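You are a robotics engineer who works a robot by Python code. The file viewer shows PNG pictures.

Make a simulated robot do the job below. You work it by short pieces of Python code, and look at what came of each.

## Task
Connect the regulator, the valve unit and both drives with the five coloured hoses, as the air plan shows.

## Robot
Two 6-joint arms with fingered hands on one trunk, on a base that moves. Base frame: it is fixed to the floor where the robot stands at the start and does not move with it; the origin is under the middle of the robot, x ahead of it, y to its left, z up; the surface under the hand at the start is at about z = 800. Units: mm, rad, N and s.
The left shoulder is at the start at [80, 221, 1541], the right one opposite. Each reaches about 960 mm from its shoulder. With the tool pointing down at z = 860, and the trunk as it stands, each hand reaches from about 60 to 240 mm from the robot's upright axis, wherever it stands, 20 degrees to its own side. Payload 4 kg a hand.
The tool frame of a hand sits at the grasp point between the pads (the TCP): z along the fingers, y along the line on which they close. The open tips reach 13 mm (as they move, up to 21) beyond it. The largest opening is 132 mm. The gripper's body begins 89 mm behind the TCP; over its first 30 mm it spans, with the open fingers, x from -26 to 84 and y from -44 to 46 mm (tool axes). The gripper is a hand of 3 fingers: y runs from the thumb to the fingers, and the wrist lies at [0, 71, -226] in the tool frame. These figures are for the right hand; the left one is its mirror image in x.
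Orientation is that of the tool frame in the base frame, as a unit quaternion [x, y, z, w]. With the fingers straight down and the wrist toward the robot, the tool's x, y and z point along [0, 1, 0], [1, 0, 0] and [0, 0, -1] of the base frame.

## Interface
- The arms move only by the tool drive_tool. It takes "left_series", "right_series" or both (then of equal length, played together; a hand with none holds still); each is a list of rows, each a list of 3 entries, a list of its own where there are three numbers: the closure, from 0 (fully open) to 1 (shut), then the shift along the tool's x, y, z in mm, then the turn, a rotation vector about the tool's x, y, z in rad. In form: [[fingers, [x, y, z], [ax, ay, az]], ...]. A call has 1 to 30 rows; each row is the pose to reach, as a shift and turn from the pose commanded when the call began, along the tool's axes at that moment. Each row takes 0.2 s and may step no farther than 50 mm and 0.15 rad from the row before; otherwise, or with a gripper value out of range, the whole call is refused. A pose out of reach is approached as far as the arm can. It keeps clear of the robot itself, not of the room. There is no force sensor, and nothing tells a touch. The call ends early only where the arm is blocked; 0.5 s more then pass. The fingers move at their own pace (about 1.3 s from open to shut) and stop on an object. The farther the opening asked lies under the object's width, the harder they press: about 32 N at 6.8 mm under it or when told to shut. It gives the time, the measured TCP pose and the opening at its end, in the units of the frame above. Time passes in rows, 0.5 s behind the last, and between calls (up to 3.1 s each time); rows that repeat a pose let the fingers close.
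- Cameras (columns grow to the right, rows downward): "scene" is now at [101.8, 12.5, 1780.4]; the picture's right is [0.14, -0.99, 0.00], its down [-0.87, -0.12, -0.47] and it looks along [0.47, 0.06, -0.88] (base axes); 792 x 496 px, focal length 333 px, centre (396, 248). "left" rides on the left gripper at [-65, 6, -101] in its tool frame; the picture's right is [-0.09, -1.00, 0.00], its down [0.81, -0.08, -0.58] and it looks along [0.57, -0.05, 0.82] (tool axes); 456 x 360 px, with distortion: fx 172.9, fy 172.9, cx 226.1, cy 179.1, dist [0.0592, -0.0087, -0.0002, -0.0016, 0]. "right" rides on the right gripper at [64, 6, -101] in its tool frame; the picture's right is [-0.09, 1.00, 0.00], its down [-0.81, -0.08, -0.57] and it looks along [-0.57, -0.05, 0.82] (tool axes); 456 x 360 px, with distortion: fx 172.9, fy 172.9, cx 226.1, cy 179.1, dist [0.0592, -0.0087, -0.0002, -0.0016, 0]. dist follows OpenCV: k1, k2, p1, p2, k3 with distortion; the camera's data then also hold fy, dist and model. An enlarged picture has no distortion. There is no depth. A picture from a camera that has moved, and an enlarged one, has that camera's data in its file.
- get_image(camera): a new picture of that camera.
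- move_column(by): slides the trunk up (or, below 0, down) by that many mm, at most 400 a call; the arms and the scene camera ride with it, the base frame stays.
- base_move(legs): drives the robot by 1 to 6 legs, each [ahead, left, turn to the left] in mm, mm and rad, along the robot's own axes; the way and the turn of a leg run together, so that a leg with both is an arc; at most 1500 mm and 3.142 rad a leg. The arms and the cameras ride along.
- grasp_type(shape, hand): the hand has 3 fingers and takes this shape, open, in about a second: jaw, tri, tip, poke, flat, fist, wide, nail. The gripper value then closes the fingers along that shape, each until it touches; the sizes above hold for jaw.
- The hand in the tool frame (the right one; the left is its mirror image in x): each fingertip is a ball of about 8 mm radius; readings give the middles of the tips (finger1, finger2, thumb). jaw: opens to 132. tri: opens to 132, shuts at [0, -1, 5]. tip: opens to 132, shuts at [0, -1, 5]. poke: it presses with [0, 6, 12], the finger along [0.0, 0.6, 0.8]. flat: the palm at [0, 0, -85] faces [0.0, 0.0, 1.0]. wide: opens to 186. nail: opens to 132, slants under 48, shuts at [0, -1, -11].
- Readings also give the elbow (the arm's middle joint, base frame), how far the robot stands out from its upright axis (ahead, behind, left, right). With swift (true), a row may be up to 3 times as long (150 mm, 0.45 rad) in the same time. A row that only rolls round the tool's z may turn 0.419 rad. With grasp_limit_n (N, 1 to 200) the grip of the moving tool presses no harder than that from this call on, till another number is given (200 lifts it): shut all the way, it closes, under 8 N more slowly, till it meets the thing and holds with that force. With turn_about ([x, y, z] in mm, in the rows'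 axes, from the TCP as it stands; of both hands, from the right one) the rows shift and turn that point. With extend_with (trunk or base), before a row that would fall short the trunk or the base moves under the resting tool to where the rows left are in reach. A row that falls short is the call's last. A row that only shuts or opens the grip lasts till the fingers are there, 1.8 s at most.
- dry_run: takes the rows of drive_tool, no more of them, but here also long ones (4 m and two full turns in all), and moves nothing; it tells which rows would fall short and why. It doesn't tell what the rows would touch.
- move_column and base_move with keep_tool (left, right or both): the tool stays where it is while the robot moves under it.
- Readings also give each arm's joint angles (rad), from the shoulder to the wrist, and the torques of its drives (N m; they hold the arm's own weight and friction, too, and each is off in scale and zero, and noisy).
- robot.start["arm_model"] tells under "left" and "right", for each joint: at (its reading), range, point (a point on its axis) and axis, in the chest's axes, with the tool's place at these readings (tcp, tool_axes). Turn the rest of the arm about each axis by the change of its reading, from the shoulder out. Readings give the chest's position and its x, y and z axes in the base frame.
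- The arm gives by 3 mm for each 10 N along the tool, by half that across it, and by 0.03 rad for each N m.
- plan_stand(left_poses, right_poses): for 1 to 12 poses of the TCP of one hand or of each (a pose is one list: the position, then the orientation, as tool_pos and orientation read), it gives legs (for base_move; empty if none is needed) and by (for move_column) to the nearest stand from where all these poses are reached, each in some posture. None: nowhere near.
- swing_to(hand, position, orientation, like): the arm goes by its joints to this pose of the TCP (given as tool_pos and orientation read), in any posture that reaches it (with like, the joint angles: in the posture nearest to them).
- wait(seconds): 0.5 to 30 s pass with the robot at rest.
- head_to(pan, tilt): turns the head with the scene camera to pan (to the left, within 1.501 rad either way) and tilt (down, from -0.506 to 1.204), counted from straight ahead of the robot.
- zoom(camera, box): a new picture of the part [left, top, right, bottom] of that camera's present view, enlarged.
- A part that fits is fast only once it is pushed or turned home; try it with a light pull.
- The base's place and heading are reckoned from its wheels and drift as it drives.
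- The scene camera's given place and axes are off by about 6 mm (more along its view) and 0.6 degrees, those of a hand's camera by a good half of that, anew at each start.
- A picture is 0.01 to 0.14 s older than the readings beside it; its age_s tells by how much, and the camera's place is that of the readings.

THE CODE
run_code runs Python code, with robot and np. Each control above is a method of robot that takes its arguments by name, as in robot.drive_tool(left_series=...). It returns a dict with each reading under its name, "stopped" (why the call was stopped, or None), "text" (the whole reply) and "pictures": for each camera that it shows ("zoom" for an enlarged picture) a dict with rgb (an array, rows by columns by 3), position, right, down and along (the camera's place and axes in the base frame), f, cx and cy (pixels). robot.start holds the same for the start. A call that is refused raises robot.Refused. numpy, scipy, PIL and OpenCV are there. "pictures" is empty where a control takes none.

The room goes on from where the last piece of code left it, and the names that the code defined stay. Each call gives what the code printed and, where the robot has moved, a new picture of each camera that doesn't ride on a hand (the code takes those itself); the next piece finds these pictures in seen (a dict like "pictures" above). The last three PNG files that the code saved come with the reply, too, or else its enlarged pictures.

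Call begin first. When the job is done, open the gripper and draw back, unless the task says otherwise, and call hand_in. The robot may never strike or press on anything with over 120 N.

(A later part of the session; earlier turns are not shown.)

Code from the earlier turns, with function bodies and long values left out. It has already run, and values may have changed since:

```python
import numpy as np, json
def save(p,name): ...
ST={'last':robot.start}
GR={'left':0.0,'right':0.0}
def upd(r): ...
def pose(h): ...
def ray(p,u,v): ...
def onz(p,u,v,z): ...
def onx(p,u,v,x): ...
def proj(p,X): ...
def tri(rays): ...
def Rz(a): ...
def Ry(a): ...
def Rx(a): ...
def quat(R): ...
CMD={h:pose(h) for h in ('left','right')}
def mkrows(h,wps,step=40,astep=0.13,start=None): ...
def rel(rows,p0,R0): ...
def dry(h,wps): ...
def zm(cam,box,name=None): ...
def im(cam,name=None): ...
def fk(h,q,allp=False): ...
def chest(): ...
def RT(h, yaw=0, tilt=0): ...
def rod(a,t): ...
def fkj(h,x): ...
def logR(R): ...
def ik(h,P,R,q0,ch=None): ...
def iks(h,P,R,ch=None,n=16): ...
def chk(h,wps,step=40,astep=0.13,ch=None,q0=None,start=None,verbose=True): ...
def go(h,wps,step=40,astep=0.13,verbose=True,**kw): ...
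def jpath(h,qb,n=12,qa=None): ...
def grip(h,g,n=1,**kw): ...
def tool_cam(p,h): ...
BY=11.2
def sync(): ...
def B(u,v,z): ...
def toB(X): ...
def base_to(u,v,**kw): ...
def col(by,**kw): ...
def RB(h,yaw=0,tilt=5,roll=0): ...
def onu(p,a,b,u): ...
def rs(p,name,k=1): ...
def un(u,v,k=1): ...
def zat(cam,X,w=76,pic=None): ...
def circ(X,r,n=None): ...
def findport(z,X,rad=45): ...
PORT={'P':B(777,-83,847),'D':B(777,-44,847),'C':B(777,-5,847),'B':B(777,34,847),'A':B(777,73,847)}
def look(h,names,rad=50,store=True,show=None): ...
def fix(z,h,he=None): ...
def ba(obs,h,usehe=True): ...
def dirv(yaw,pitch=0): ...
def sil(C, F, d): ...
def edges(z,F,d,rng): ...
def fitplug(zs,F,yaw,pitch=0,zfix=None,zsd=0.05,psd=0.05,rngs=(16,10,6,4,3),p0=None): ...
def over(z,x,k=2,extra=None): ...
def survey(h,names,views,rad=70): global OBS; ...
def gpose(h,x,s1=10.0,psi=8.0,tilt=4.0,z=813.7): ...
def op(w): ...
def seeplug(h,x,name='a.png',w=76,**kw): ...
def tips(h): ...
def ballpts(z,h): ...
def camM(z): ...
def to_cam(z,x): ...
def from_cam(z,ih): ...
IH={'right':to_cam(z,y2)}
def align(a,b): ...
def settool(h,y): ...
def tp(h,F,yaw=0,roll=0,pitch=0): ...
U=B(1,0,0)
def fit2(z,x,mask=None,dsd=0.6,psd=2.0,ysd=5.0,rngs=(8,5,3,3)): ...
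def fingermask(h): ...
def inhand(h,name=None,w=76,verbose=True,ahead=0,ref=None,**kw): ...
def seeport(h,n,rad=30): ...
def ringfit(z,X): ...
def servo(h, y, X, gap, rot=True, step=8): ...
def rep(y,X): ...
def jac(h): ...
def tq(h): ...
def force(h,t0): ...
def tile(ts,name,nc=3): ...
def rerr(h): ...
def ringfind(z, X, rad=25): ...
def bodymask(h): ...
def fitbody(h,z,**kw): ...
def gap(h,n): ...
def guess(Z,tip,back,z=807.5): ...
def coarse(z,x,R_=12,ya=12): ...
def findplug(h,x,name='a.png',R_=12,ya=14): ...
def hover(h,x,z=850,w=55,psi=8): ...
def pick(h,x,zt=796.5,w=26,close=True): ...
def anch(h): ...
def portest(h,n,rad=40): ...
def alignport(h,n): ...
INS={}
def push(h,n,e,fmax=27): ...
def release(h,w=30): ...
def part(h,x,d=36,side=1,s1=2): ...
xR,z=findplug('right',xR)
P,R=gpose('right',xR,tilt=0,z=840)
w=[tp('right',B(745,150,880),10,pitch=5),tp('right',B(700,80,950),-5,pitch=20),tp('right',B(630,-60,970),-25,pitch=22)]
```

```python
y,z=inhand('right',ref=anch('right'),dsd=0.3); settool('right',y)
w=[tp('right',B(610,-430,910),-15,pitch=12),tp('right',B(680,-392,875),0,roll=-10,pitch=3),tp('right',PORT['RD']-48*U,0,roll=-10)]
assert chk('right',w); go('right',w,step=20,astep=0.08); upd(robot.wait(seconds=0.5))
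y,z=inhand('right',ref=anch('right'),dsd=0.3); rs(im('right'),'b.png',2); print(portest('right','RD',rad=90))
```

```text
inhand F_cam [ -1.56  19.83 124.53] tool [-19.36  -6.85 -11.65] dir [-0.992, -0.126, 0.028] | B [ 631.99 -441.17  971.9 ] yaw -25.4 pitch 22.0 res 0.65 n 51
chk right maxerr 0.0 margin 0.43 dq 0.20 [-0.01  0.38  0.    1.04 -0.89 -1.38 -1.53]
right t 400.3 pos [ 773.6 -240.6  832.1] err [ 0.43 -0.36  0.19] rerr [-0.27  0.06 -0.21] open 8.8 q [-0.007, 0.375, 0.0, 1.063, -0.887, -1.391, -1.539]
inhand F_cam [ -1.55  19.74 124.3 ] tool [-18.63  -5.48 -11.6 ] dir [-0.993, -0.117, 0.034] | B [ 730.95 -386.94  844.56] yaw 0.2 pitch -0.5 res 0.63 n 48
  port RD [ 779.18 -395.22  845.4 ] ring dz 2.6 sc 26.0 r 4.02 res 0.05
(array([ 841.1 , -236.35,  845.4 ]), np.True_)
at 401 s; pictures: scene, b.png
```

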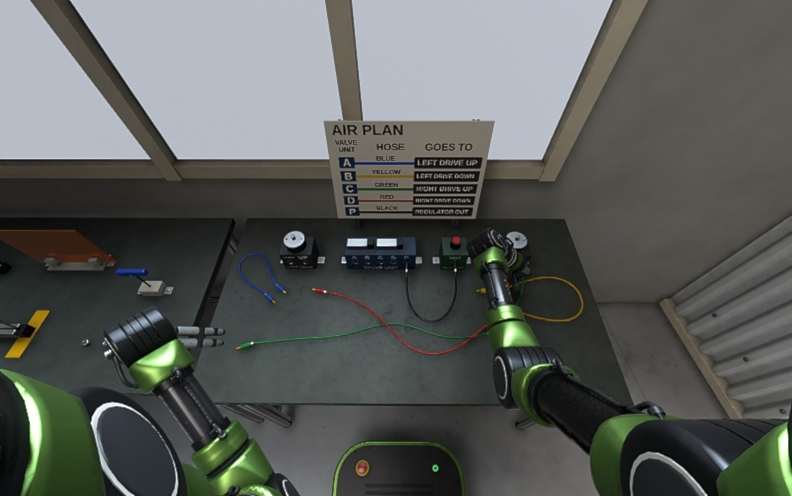

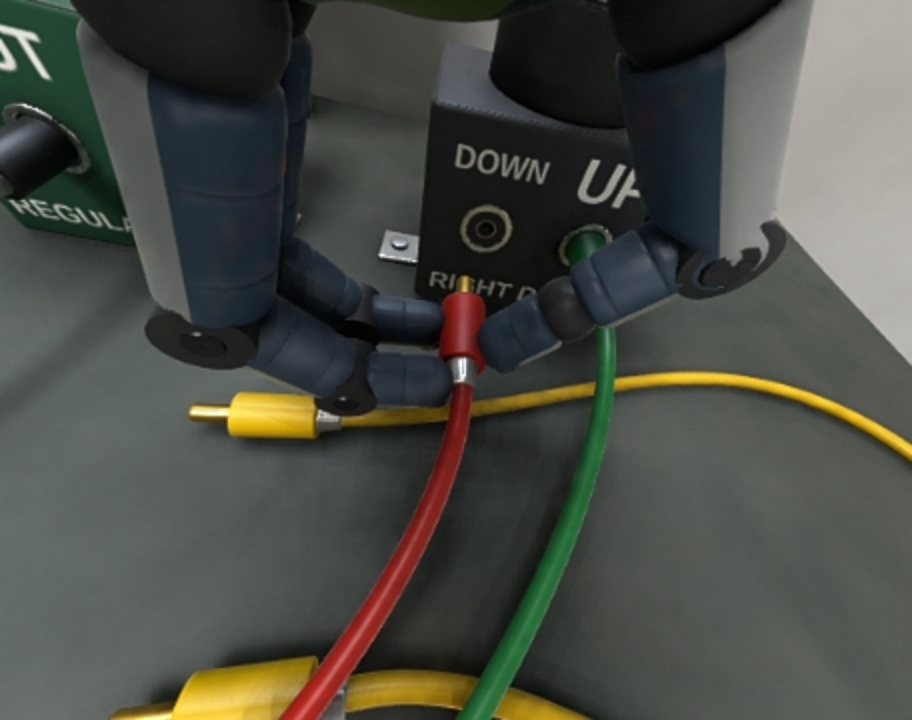

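```python
PORT['RD']=B(779.2,-395.2,845.4)
e=alignport('right','RD')
if e is not None: print(push('right','RD',e))
```

```text
inhand F_cam [ -1.54  19.79 124.44] tool [-18.75  -5.47 -11.51] dir [-0.992, -0.119, 0.036] | B [ 731.07 -386.93  844.47] yaw 0.1 pitch -0.6 res 0.56 n 45
  port RD [ 779.23 -395.2   845.4 ] ring dz 2.8 sc 24.8 r 4.01 res 0.05
   tip-port (u,v,z) [-34.16   8.3   -1.08]
  port RD [ 776.96 -394.41  846.11] ring dz 1.8 sc 24.4 r 3.97 res 0.05
   tip-port (u,v,z) [-13.89  -1.18  -2.64]
  port RD [ 775.84 -393.92  845.93] ring dz 1.3 sc 22.3 r 3.92 res 0.07
   tip-port (u,v,z) [-7.58  0.16 -0.56]
  port RD [ 776.66 -394.8   845.94] ring dz 1.4 sc 17.7 r 3.89 res 0.05
   tip-port (u,v,z) [-8.37 -0.66  0.52]
inhand F_cam [ -1.55  19.78 124.46] tool [-20.08  -5.34  -9.58] dir [-0.992, -0.12, 0.035] | B [ 752.96 -394.56  845.51] yaw -0.0 pitch -0.1 res 0.49 n 44
  port RD [ 776.35 -394.08  845.91] ring dz 1.3 sc 24.5 r 3.90 res 0.05
   tip-port (u,v,z) [-9.39 -0.49 -0.42]
  s 0 F [ 0.09 -0.25  0.84] gap 14.1
  s 3 F [2.58 0.63 0.87] gap 12.3
  s 6 F [4.08 0.58 0.26] gap 9.3
  s 10 F [4.31 2.07 0.28] gap 6.5 [ -1.62  20.11 124.18]
  s 14 F [11.56  2.53 -1.03] gap 6.0 [ -1.84  19.99 124.35]
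  s 17 F [14.59  1.89 -0.76] gap 4.4 [ -1.69  19.69 124.37]
  s 19 F [17.8   2.31 -2.03] gap 4.1 [ -1.64  19.62 124.32]
  s 21 F [19.38  2.31 -0.92] gap 4.0 [ -1.58  19.56 124.41]
  s 23 F [15.75  2.5  -0.18] gap -1.0 [ -1.    19.58 124.38]
  home F [18.54  0.49 -1.96] neutral s 14.5
  pull F [-7.79  1.45  0.51] gap -1.3
True
at 423 s; pictures: scene, a.png, b.png
```

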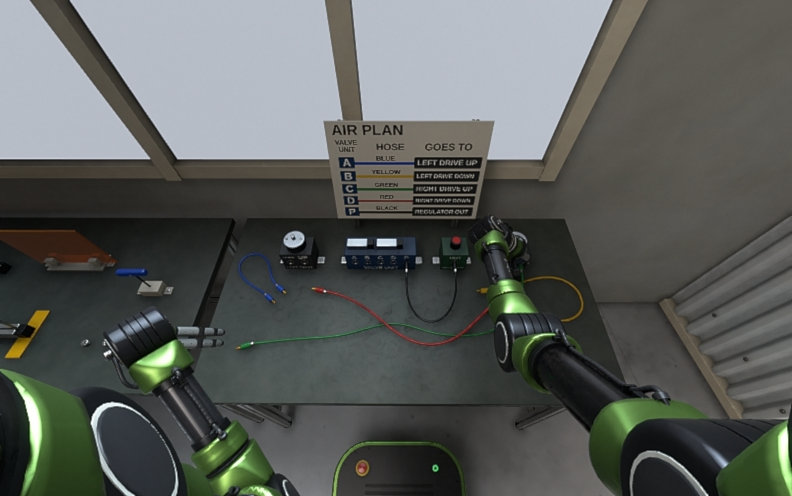

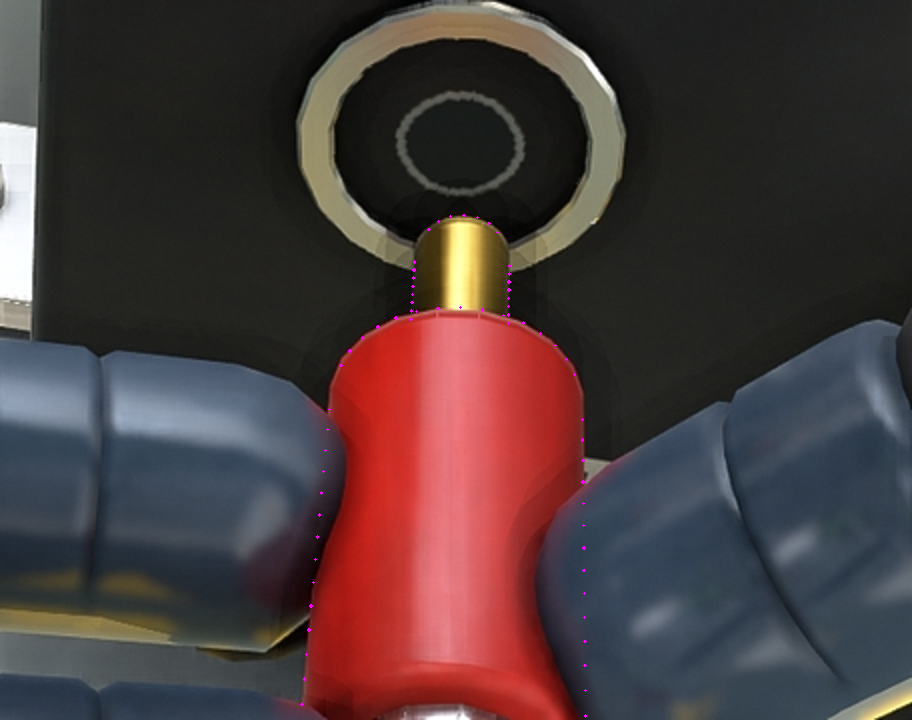

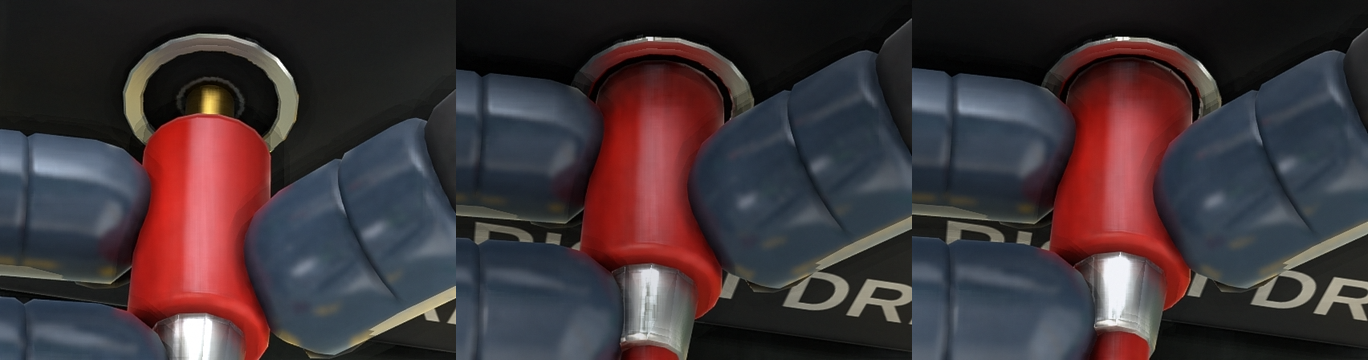

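```python
def release(h,w=27):
    grip(h,op(w)); Pc=CMD[h][0].copy(); up=-CMD[h][1][:,2]
    go(h,[(Pc-3*U,None),(Pc-3*U+30*up,None),(Pc-40*U+60*up,None)],step=10,verbose=False)
release('right'); rs(im('right'),'a.png',2)
w=[(B(560,-330,940),RB('right',30,10))]; assert chk('right',w); go('right',w)
base_to(110,150)
S=im('scene'); Z=zm('scene',[330,230,470,370],'b.png'); Z2=zm('scene',[500,230,680,360],'c.png')
```

```text
chk right maxerr 0.0 margin 0.47 dq 0.19 [ 0.02 -0.18  0.    2.09 -0.51 -1.4  -2.1 ]
right t 428.8 pos [ 613.7 -213.2  942.1] err [0.27 1.74 2.1 ] rerr [-0.16  0.13  0.29] open 27.5 q [0.023, -0.187, 0.0, 2.103, -0.508, -1.403, -2.105]
base None [74.2, 169.8, 0.195] [105.77 152.15   0.  ] 431.1 head pan, tilt: [0.0, 0.951]
at 431 s; pictures: scene, a.png, b.png, c.png
```

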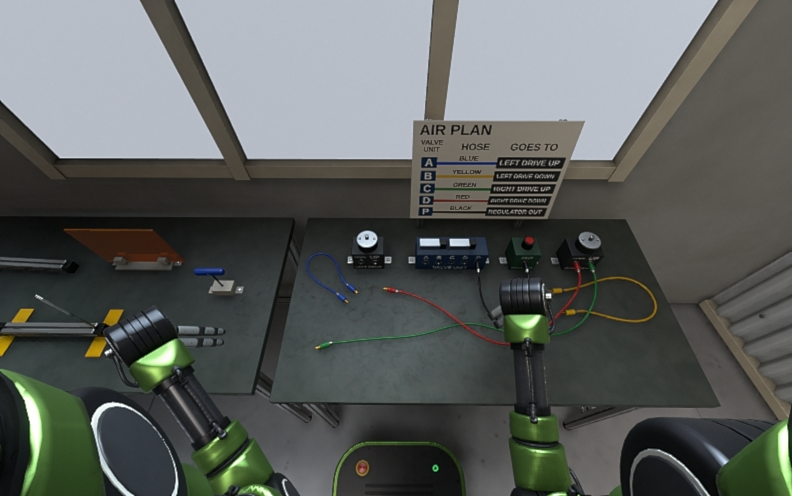

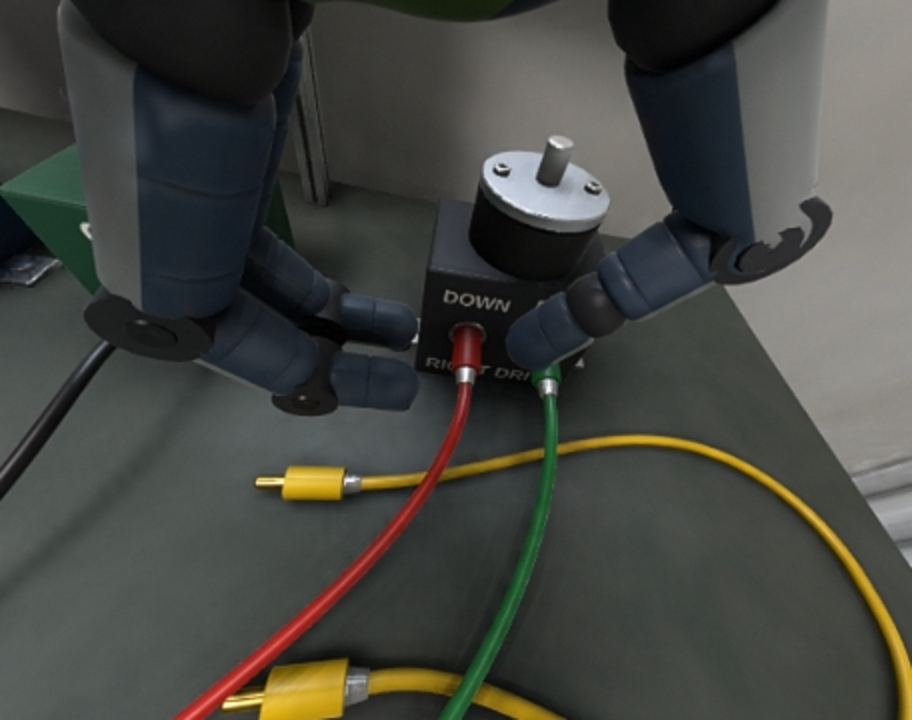

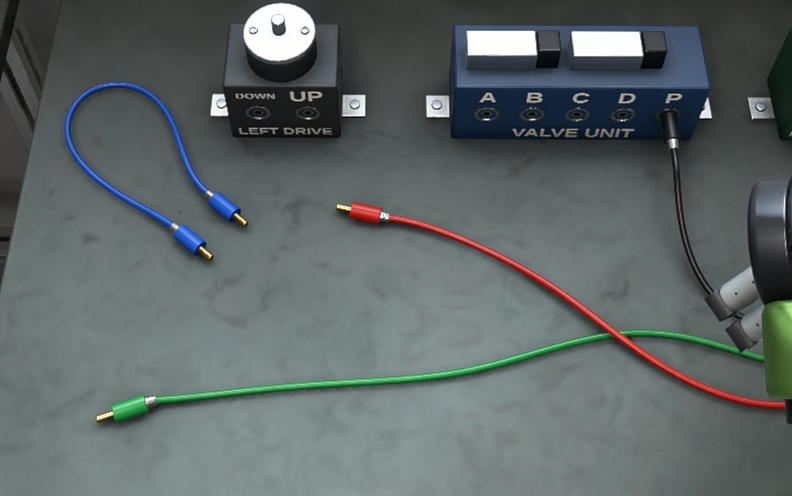

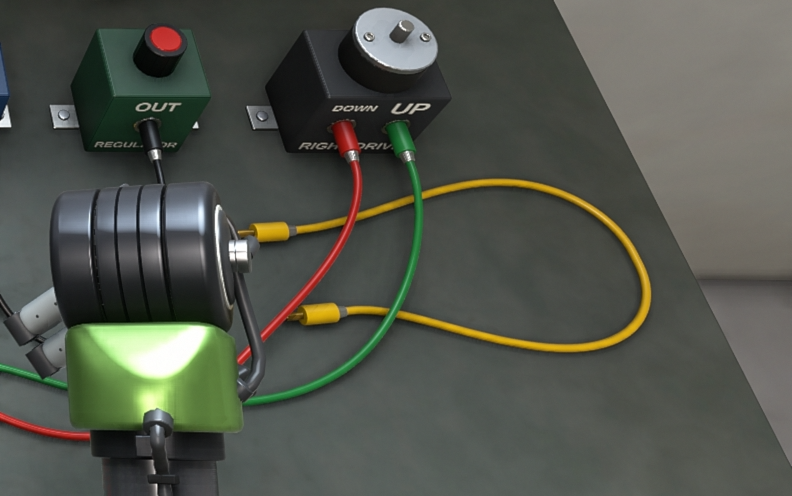

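```python
x=guess(Z,(336,207),(390,217))
hover('right',x,z=850,w=50)
x,z=findplug('right',x,'c.png')
if z is not None: pick('right',x)
```

```text
guess [703.81 190.05 807.5 ] yaw 78.4 len 47.6
chk right maxerr 0.0 margin 0.53 dq 0.16 [-0.5   0.35  0.    1.2  -0.43 -0.98 -2.44]
right t 434.1 pos [655.3 303.4 849.9] err [ 1.11  0.1  -0.1 ] rerr [ 0.15  0.17 -0.4 ] open 50.1 q [-0.497, 0.344, 0.0, 1.208, -0.428, -0.977, -2.436]
plug [705.86 190.82 807.51] yaw 76.4 pitch -0.0 res 0.52 shift [0.09 0.23 0.01]
  total shift [2.05 0.77 0.01] -2.0
 dz 22 offset [ 1.18  2.54 22.7 ] yaw diff -1.6 res 0.50
 dz 8 offset [-0.65  1.27  7.8 ] yaw diff -1.1 res 0.47
 touch [-1.46 -1.15 -0.98] 798.2
inhand F_cam [ -1.78  20.48 124.39] tool [-19.68  -4.75 -10.19] dir [-0.992, -0.123, 0.027] | B [704.94 188.52 839.76] yaw 77.1 pitch -1.6 res 0.46 n 49
inhand F_cam [ -1.09  20.72 123.98] tool [-19.69  -4.12 -10.68] dir [-0.993, -0.114, 0.027] | B [704.33 188.59 840.15] yaw 77.6 pitch -1.6 res 0.37 n 47
 opening 8.3 [[12.0, 11.9, -10.5], [-12.2, 12.0, -11.3], [-0.2, -12.6, -13.3]]
at 447 s; pictures: scene, c.png, a.png
```

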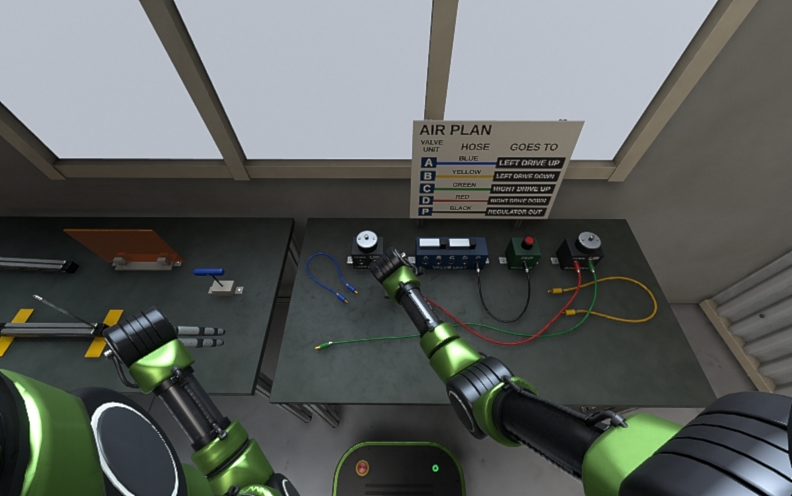

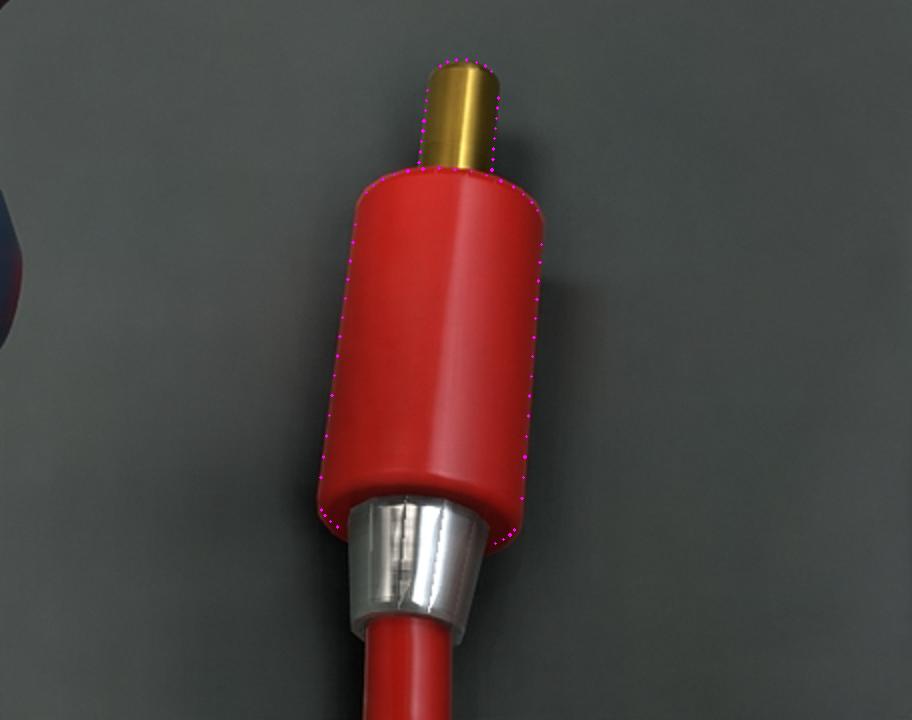

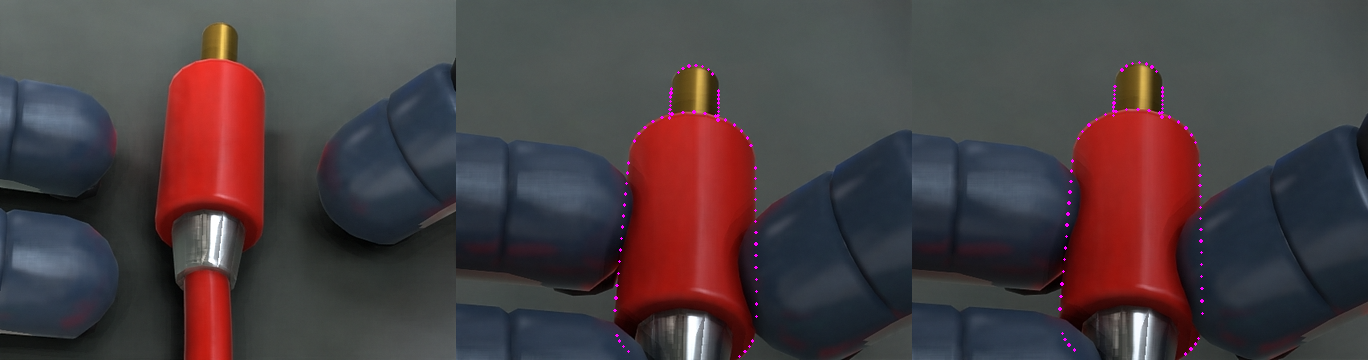

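```python
PORT['D']=B(777.5,-48,845.4)
w=[tp('right',B(690,170,890),65,pitch=5),tp('right',B(660,50,920),25,pitch=10),tp('right',B(670,-35,890),0,roll=-14,pitch=5),tp('right',PORT['D']-50*U,0,roll=-14)]
assert chk('right',w); go('right',w,step=20,astep=0.08); upd(robot.wait(seconds=0.5))
y,z=inhand('right',ref=anch('right'),dsd=0.3); rs(im('right'),'b.png',2); X,ok=portest('right','D',rad=90)
```

```text
chk right maxerr 0.0 margin 0.28 dq 0.27 [-0.27  0.45  0.    0.92 -0.93 -1.58 -1.32]
right t 451.9 pos [706.2  88.2 834.6] err [ 2.42 -1.3   0.52] rerr [ 0.08 -0.12 -0.21] open 8.4 q [-0.267, 0.443, 0.0, 0.942, -0.927, -1.583, -1.328]
inhand F_cam [ -1.07  20.96 124.25] tool [-21.05  -4.51 -12.32] dir [-0.994, -0.112, 0.015] | B [731.04 -49.67 847.65] yaw 0.1 pitch 0.7 res 0.71 n 47
  port D [782.25 -50.91 845.4 ] ring dz 2.6 sc 20.4 r 3.96 res 0.05
at 452 s; pictures: scene, b.png
```

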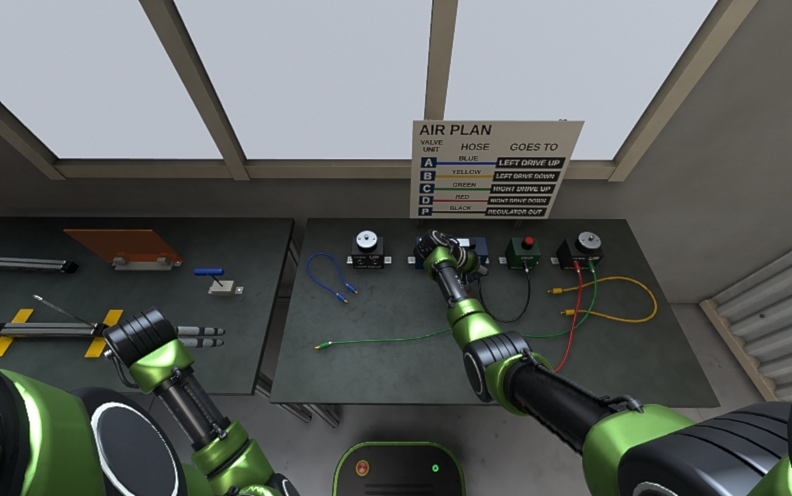

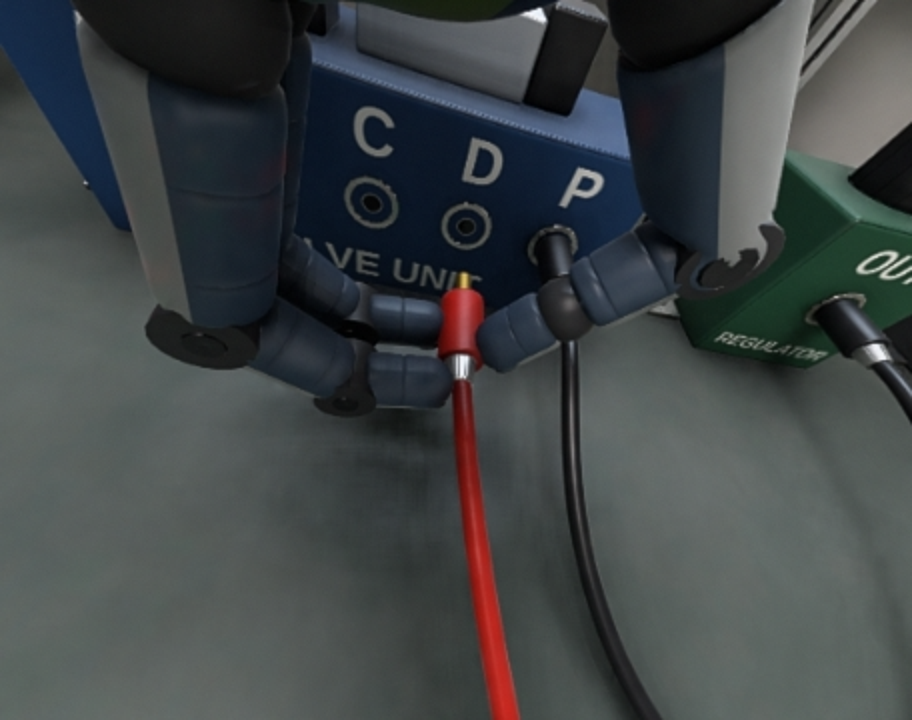

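```python
PORT['D']=X
e=alignport('right','D')
if e is not None: print(push('right','D',e))
```

```text
inhand F_cam [ -1.06  20.96 124.32] tool [-21.09  -4.51 -12.27] dir [-0.994, -0.112, 0.016] | B [731.09 -49.68 847.6 ] yaw 0.1 pitch 0.7 res 0.65 n 46
  port D [782.25 -50.89 845.4 ] ring dz 2.3 sc 21.7 r 4.02 res 0.05
   tip-port (u,v,z) [-37.17   1.23   2.37]
  port D [777.35 -51.32 845.92] ring dz 1.3 sc 20.0 r 3.97 res 0.06
   tip-port (u,v,z) [-13.58  -1.47  -2.01]
  port D [780.59 -50.4  845.4 ] ring dz 3.0 sc 23.5 r 3.97 res 0.04
   tip-port (u,v,z) [-11.28   0.67   1.15]
  port D [780.9  -51.51 845.4 ] ring dz 3.5 sc 27.3 r 4.01 res 0.05
   tip-port (u,v,z) [-9.46  0.33  0.64]
inhand F_cam [ -1.06  20.96 124.34] tool [-20.46  -5.98 -12.06] dir [-0.993, -0.115, 0.022] | B [759.1  -51.56 845.49] yaw -0.1 pitch -0.1 res 0.55 n 47
  port D [780.86 -51.27 845.4 ] ring dz 3.0 sc 25.7 r 4.01 res 0.06
   tip-port (u,v,z) [-7.76 -0.31  0.07]
  s 0 F [5.25 0.   0.13] gap 16.1
  s 3 F [13.52 -0.51 -0.08] gap 16.9
  s 6 F [13.2  -0.69  1.11] gap 15.1
missed?
False
at 464 s; pictures: scene, a.png, b.png
```

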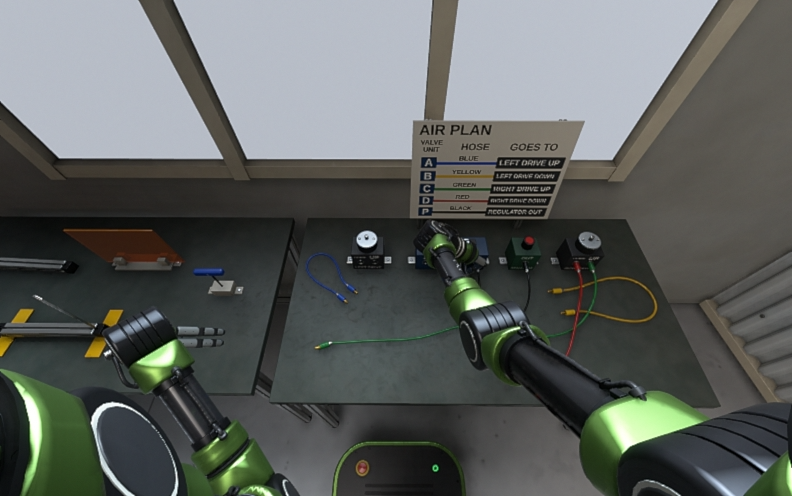

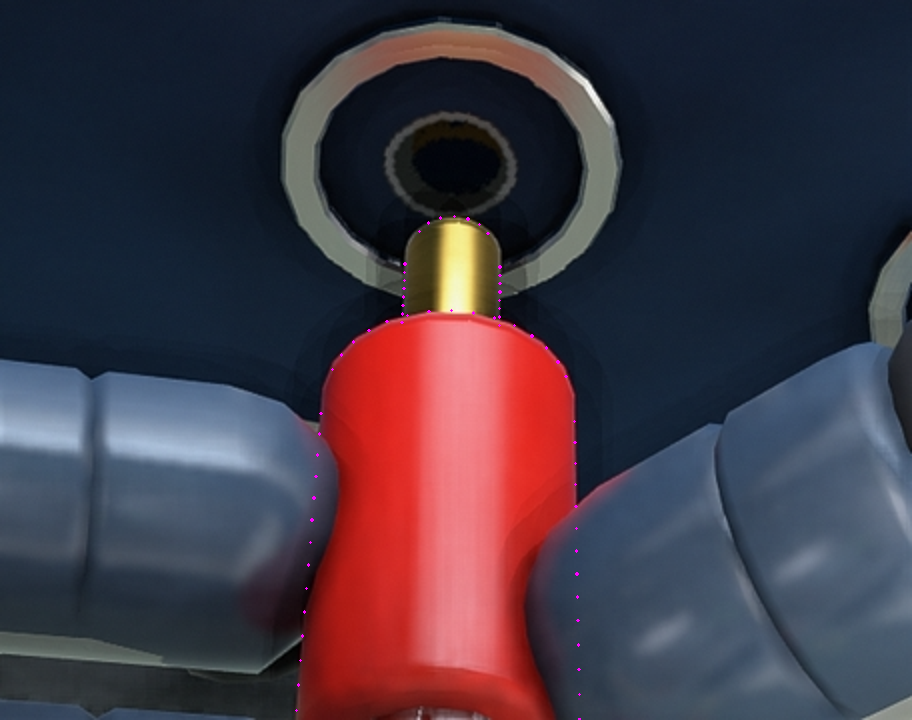

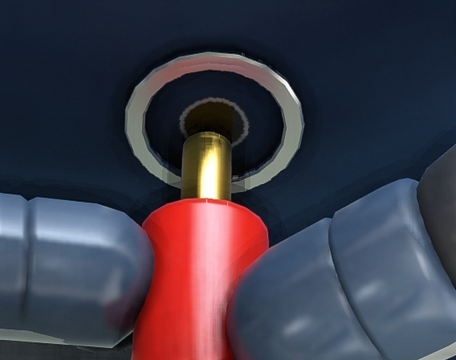

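```python
go('right',[(CMD['right'][0]-45*U+[0,0,5],None)],step=10); upd(robot.wait(seconds=0.5))
print(ST['last']['right_opening'],ST['last']['right_fingertips'])
z=fix(zat('right',from_cam(fix(im('right'),'right'),IH['right'])[:3]-10*U,w=80),'right'); x0=from_cam(z,IH['right']); best=[]
for dp in (0,-5,-10,-15,-20):
    x1=x0.copy(); x1[4]+=dp; piv=x0[:3]-14*dirv(x0[3],x0[4]); x1[:3]=piv+14*dirv(x1[3],x1[4])
    y,res,nn=fit2(z,x1,fingermask('right'),dsd=2,psd=6,rngs=(16,12,8,5,3,3)); print(dp,to_cam(z,y)[0],y[3]-BY,y[4],res,nn); best.append((res/nn,y))
y=min(best,key=lambda t:t[0])[1]; over(z,y).save('a.png')
```

```text
right t 465.1 pos [693.1  86.3 838.1] err [3.82 0.27 0.84] rerr [ 0.11 -0.17 -0.36] open 7.8 q [-0.274, 0.396, 0.0, 1.025, -0.925, -1.614, -1.361]
7.8 [[11.7, 10.9, -10.2], [-12.2, 12.0, -11.3], [-0.5, -10.6, -13.8]]
0 [ -0.6   23.27 124.66] 2.6602201801369194 -1.2129833821244236 1.1001542650518517 24
-5 [ -1.15  20.12 124.91] -0.5862802463564663 -11.289010300297443 0.6351871333551546 33
-10 [ -1.15  20.21 125.29] -0.6555103446325923 -11.314958908446263 0.6359098820499504 33
-15 [ -0.96  16.53 124.61] 0.3866106045665081 -5.27773775726478 0.6205174578087647 43
-20 [ -0.01  15.87 127.66] -0.15755854030737915 -21.170441627995483 0.7172145372345387 22
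at 466 s; pictures: scene, a.png
```

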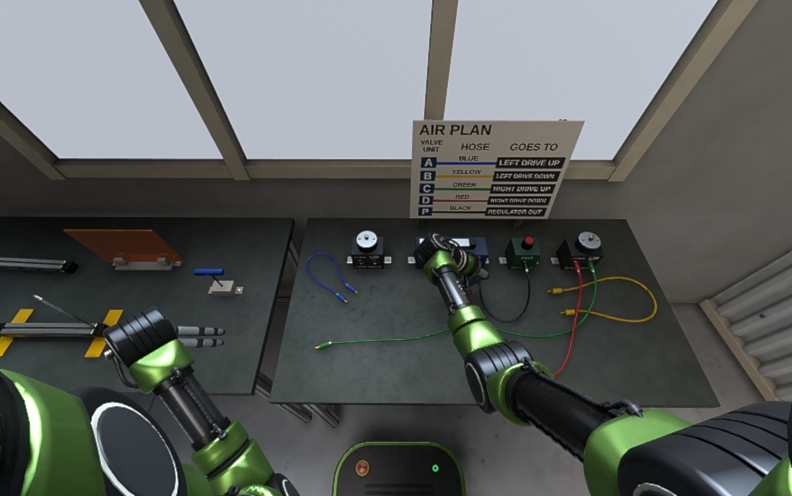

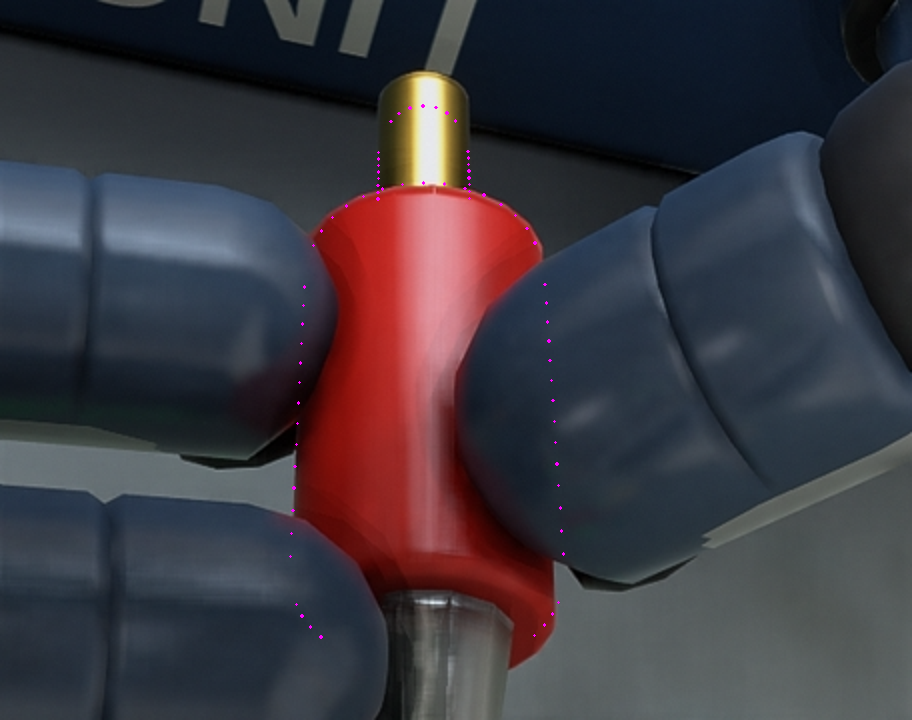

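```python
R_=RB('right',18,0)
w=[(B(670,20,850),R_),(B(675,50,820),R_)]; assert chk('right',w); go('right',w,step=12,astep=0.06)
go('right',[(B(675,50,803),R_)],step=4)
grip('right',op(30)); go('right',[(B(675,50,850),R_,op(50))],step=10); upd(robot.wait(seconds=0.5))
x=np.r_[B(693,50,807.5),BY+10,0]
x,z=findplug('right',x,R_=15,ya=24); rs(im('right'),'b.png',2)
```

```text
chk right maxerr 0.0 margin 0.40 dq 0.10 [-0.38  0.36  0.    1.1  -0.7  -1.52 -1.45]
right t 468.3 pos [653.3 178.8 823.1] err [ 0.87 -1.36  3.1 ] rerr [ 0.2  -0.3  -0.24] open 6.2 q [-0.374, 0.342, 0.0, 1.129, -0.698, -1.531, -1.452]
right t 469.6 pos [655.5 180.2 803.6] err [3.07 0.04 0.6 ] rerr [ 0.17 -0.19 -0.24] open 6.3 q [-0.374, 0.361, 0.0, 1.049, -0.7, -1.485, -1.412]
right t 472.6 pos [652.9 177.9 850.2] err [ 0.47 -2.26  0.2 ] rerr [ 0.2  -0.3  -0.24] open 50.1 q [-0.374, 0.325, 0.0, 1.237, -0.696, -1.602, -1.511]
plug [694.6   55.36 807.5 ] yaw 31.7 pitch -0.0 res 0.24 shift [-0.38 -0.03  0.  ]
  total shift [1.6  5.36 0.  ] 21.7
at 473 s; pictures: scene, a.png, b.png
```

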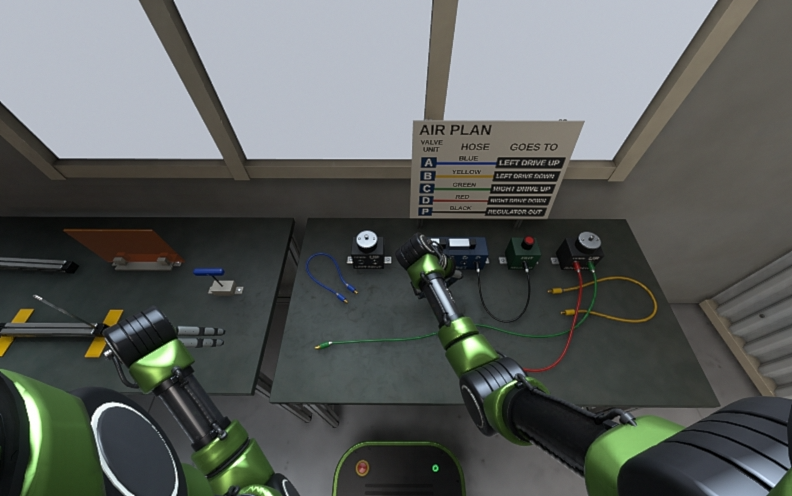

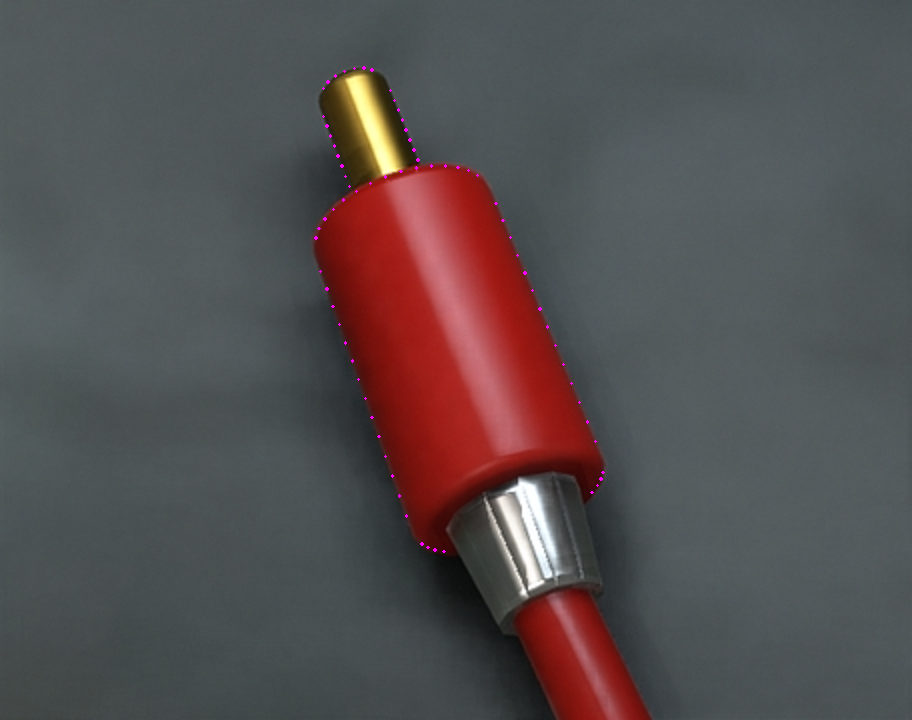

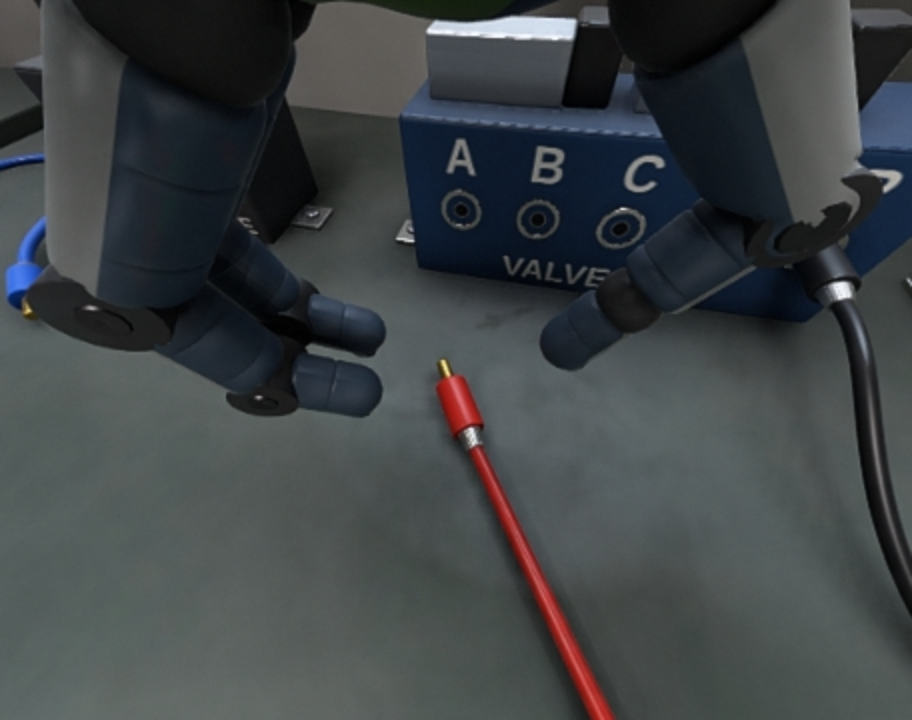

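```python
def portest(h,n,rad=40):
    z=fix(zat(h,PORT[n]),h); c,sc,r_,res=findport(z,PORT[n],rad); o,d=ray(z,*c)
    Xz=o+d*(846.5-o[2])/d[2]; Xr,e_,s_=ringfind(z,Xz); Xr=o+d*((Xr-o)@d)
    X=Xr+d*(-0.5)/d[2]
    print('  port',n,toB(X),'ring res %.2f sc %.1f r %.2f res %.2f'%(e_,sc,r_,res))
    return X,(res<0.13 and sc>5 and abs(X[2]-846)<4.5)
def alignport(h,n):
    for it,g_ in enumerate((18,10,10,10,10)):
        y,z=inhand(h,ahead=8,ref=anch(h),dsd=0.3,verbose=(it==0)); X,ok=portest(h,n,rad=70 if it==0 else 30)
        if not ok: print('port not found'); over(z,y).save('a.png'); return None
        PORT[n]=X; e=rep(y,X)
        if (it>=2 and abs(e[1])<0.6 and abs(e[2])<0.6) or it==4: break
        if it>=2: X=X+B(0,e[1],e[2])*0.3
        servo(h,y,X,g_,rot=(it<2)); upd(robot.wait(seconds=0.5))
    over(z,y).save('a.png'); return e
def push(h,n,e,fmax=27):
    g0=-e[0]; P0=CMD[h][0]+g0*U-B(0,e[1],e[2])*0.7; tiles=[]
    go(h,[(P0-4*U,None)],verbose=False,step=3); upd(robot.wait(seconds=0.5)); t0=tq(h); INS.update(P0=P0,t0=t0,home=False); miss=False
    for s in (-1,0.5,2,4,6):
        go(h,[(P0+s*U,None)],verbose=False,step=2); upd(robot.wait(seconds=0.5)); F_=force(h,t0)
        g_,z,y=gap(h,n); print('  s',s,'F',F_,'gap %.1f'%g_)
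        if (F_[0]>4.5 and g_>13) or F_[0]>8: miss=True; break
    tiles.append(np.rot90(z['rgb'],2))
    if miss or g_>12:
        print('missed?'); tile(tiles,'b.png',1); go(h,[(P0-8*U,None)],verbose=False,step=3); return False
    grip(h,1.0,n=2,grasp_limit_n=22)
    for s in (10,14,17,19,21,23,25,27,29):
        go(h,[(P0+s*U,None)],verbose=False,step=2); upd(robot.wait(seconds=0.5)); F_=force(h,t0)
        g_,z,y=gap(h,n); print('  s',s,'F',F_,'gap %.1f'%g_,to_cam(z,y)[0])
        if g_<0.6 and s>14: INS['home']=True; break
        if F_[0]>fmax: break
    tiles.append(np.rot90(z['rgb'],2)); INS['s']=s
    if INS['home']:
        go(h,[(P0+(s+1.5)*U,None)],verbose=False,step=2); upd(robot.wait(seconds=0.5)); F_=force(h,t0); s0=s+1.5-F_[0]/2.0; INS['s0']=s0; print('  home F',F_,'neutral s %.1f'%s0)
        go(h,[(P0+(s0-4)*U,None)],verbose=False,step=4); upd(robot.wait(seconds=0.5)); F_=force(h,t0); g_,z,y=gap(h,n); print('  pull F',F_,'gap %.1f'%g_); tiles.append(np.rot90(z['rgb'],2))
        INS['home']=g_<0.6
        go(h,[(P0+s0*U,None)],verbose=False,step=4)
    tile(tiles,'b.png'); return INS['home']
hover('right',x,z=845,w=50); x,z=findplug('right',x,None)
pick('right',x);
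```

```text
chk right maxerr 0.0 margin 0.49 dq 0.11 [-0.36  0.26  0.    1.31 -0.67 -1.36 -1.83]
right t 474.3 pos [659.3 173.5 846.4] err [ 2.63 -1.62  1.4 ] rerr [ 0.1  -0.21 -0.22] open 50.1 q [-0.351, 0.255, 0.0, 1.325, -0.67, -1.36, -1.836]
plug [694.91  56.2  807.51] yaw 31.6 pitch -0.0 res 0.26 shift [0.09 0.03 0.01]
  total shift [0.31 0.84 0.01] -0.1
 dz 22 offset [-1.    2.29 23.57] yaw diff -1.1 res 0.30
 dz 8 offset [ 1.17 -0.96  8.26] yaw diff -1.0 res 0.36
 touch [ 0.18 -1.03 -1.49] 799.6
inhand F_cam [ -1.87  20.34 124.06] tool [-19.65  -5.65 -10.61] dir [-0.995, -0.1, 0.011] | B [696.17  55.65 840.95] yaw 33.7 pitch -0.5 res 0.45 n 51
inhand F_cam [ -1.29  20.49 123.68] tool [-19.71  -5.1  -11.08] dir [-0.996, -0.09, 0.021] | B [695.97  55.59 841.22] yaw 34.3 pitch -1.1 res 0.46 n 49
 opening 8.9 [[12.1, 11.2, -10.2], [-12.1, 11.9, -10.6], [-0.3, -13.3, -14.1]]
at 486 s; pictures: scene, a.png
```

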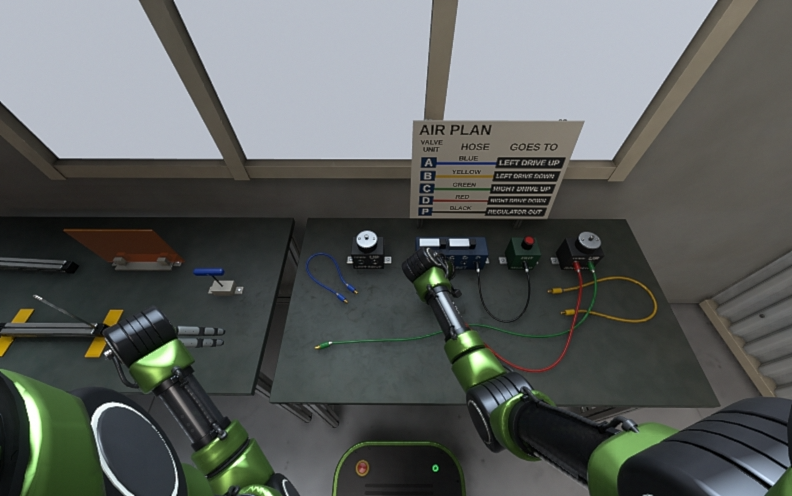

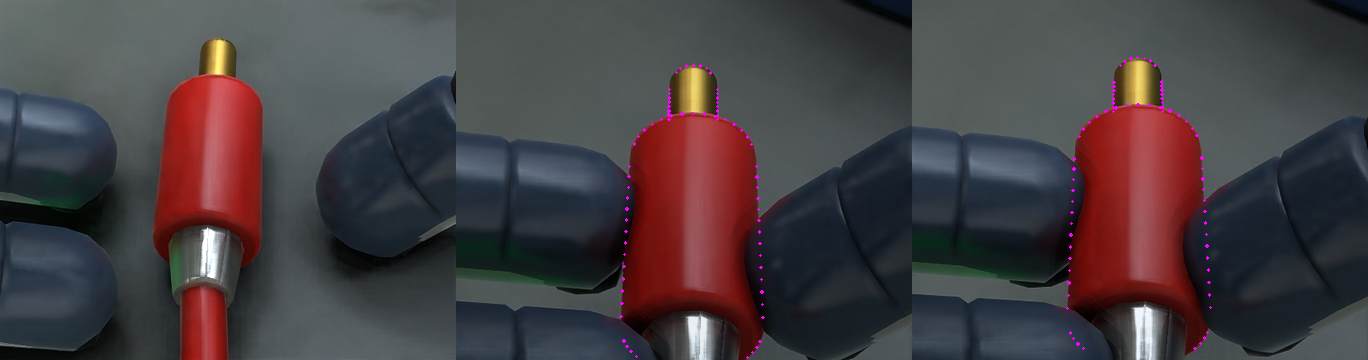

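```python
PORT['D']=B(778,-51,847.5)
w=[tp('right',B(700,20,880),15,pitch=3),tp('right',B(700,-40,870),0,roll=-14),tp('right',PORT['D']-50*U,0,roll=-14)]
assert chk('right',w); go('right',w,step=20,astep=0.08); upd(robot.wait(seconds=0.5))
e=alignport('right','D')
if e is not None: print(push('right','D',e))
```

```text
chk right maxerr 0.0 margin 0.31 dq 0.23 [-0.27  0.46  0.    0.91 -0.92 -1.59 -1.31]
right t 489.1 pos [706.4  85.9 836.2] err [ 1.92 -2.05  0.66] rerr [-0.13 -0.17 -0.02] open 8.8 q [-0.262, 0.45, 0.0, 0.932, -0.925, -1.595, -1.316]
inhand F_cam [ -1.11  20.45 124.35] tool [-21.11  -4.86  -9.99] dir [-0.996, -0.086, 0.034] | B [731.13 -53.32 846.93] yaw 0.0 pitch -0.5 res 0.56 n 43
  port D [779.36 -50.47 846.2 ] ring res 0.09 sc 22.1 r 3.88 res 0.07
   tip-port (u,v,z) [-34.24  -2.85   0.6 ]
  port D [778.44 -51.22 848.12] ring res 0.07 sc 25.3 r 3.97 res 0.05
   tip-port (u,v,z) [-16.5    1.03   0.37]
  port D [776.87 -51.38 847.27] ring res 0.07 sc 23.2 r 3.88 res 0.05
   tip-port (u,v,z) [-10.25   0.3   -0.95]
  port D [778.32 -50.81 846.82] ring res 0.07 sc 23.1 r 3.86 res 0.05
   tip-port (u,v,z) [-10.    -0.13   0.17]
  s -1 F [-0.18  0.58  0.1 ] gap 14.2
  s 0.5 F [ 0.21 -0.01 -0.3 ] gap 12.0
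  s 2 F [-0.    0.01  0.24] gap 11.0
  s 4 F [ 2.3  -0.01  0.36] gap 9.8
  s 6 F [4.11 1.42 0.73] gap 8.9
  s 10 F [5.46 0.44 1.34] gap 5.4 [ -0.81  20.29 124.4 ]
  s 14 F [11.04  1.4  -0.33] gap 4.3 [ -1.02  20.29 124.2 ]
  s 17 F [15.4   1.27 -0.75] gap 3.5 [ -1.08  20.2  124.27]
  s 19 F [12.46  1.93 -0.77] gap -1.5 [ -1.19  20.82 124.24]
  home F [16.07  1.53 -1.01] neutral s 12.5
  pull F [-9.57  0.46  1.15] gap -1.3
True
at 513 s; pictures: scene, a.png, b.png
```

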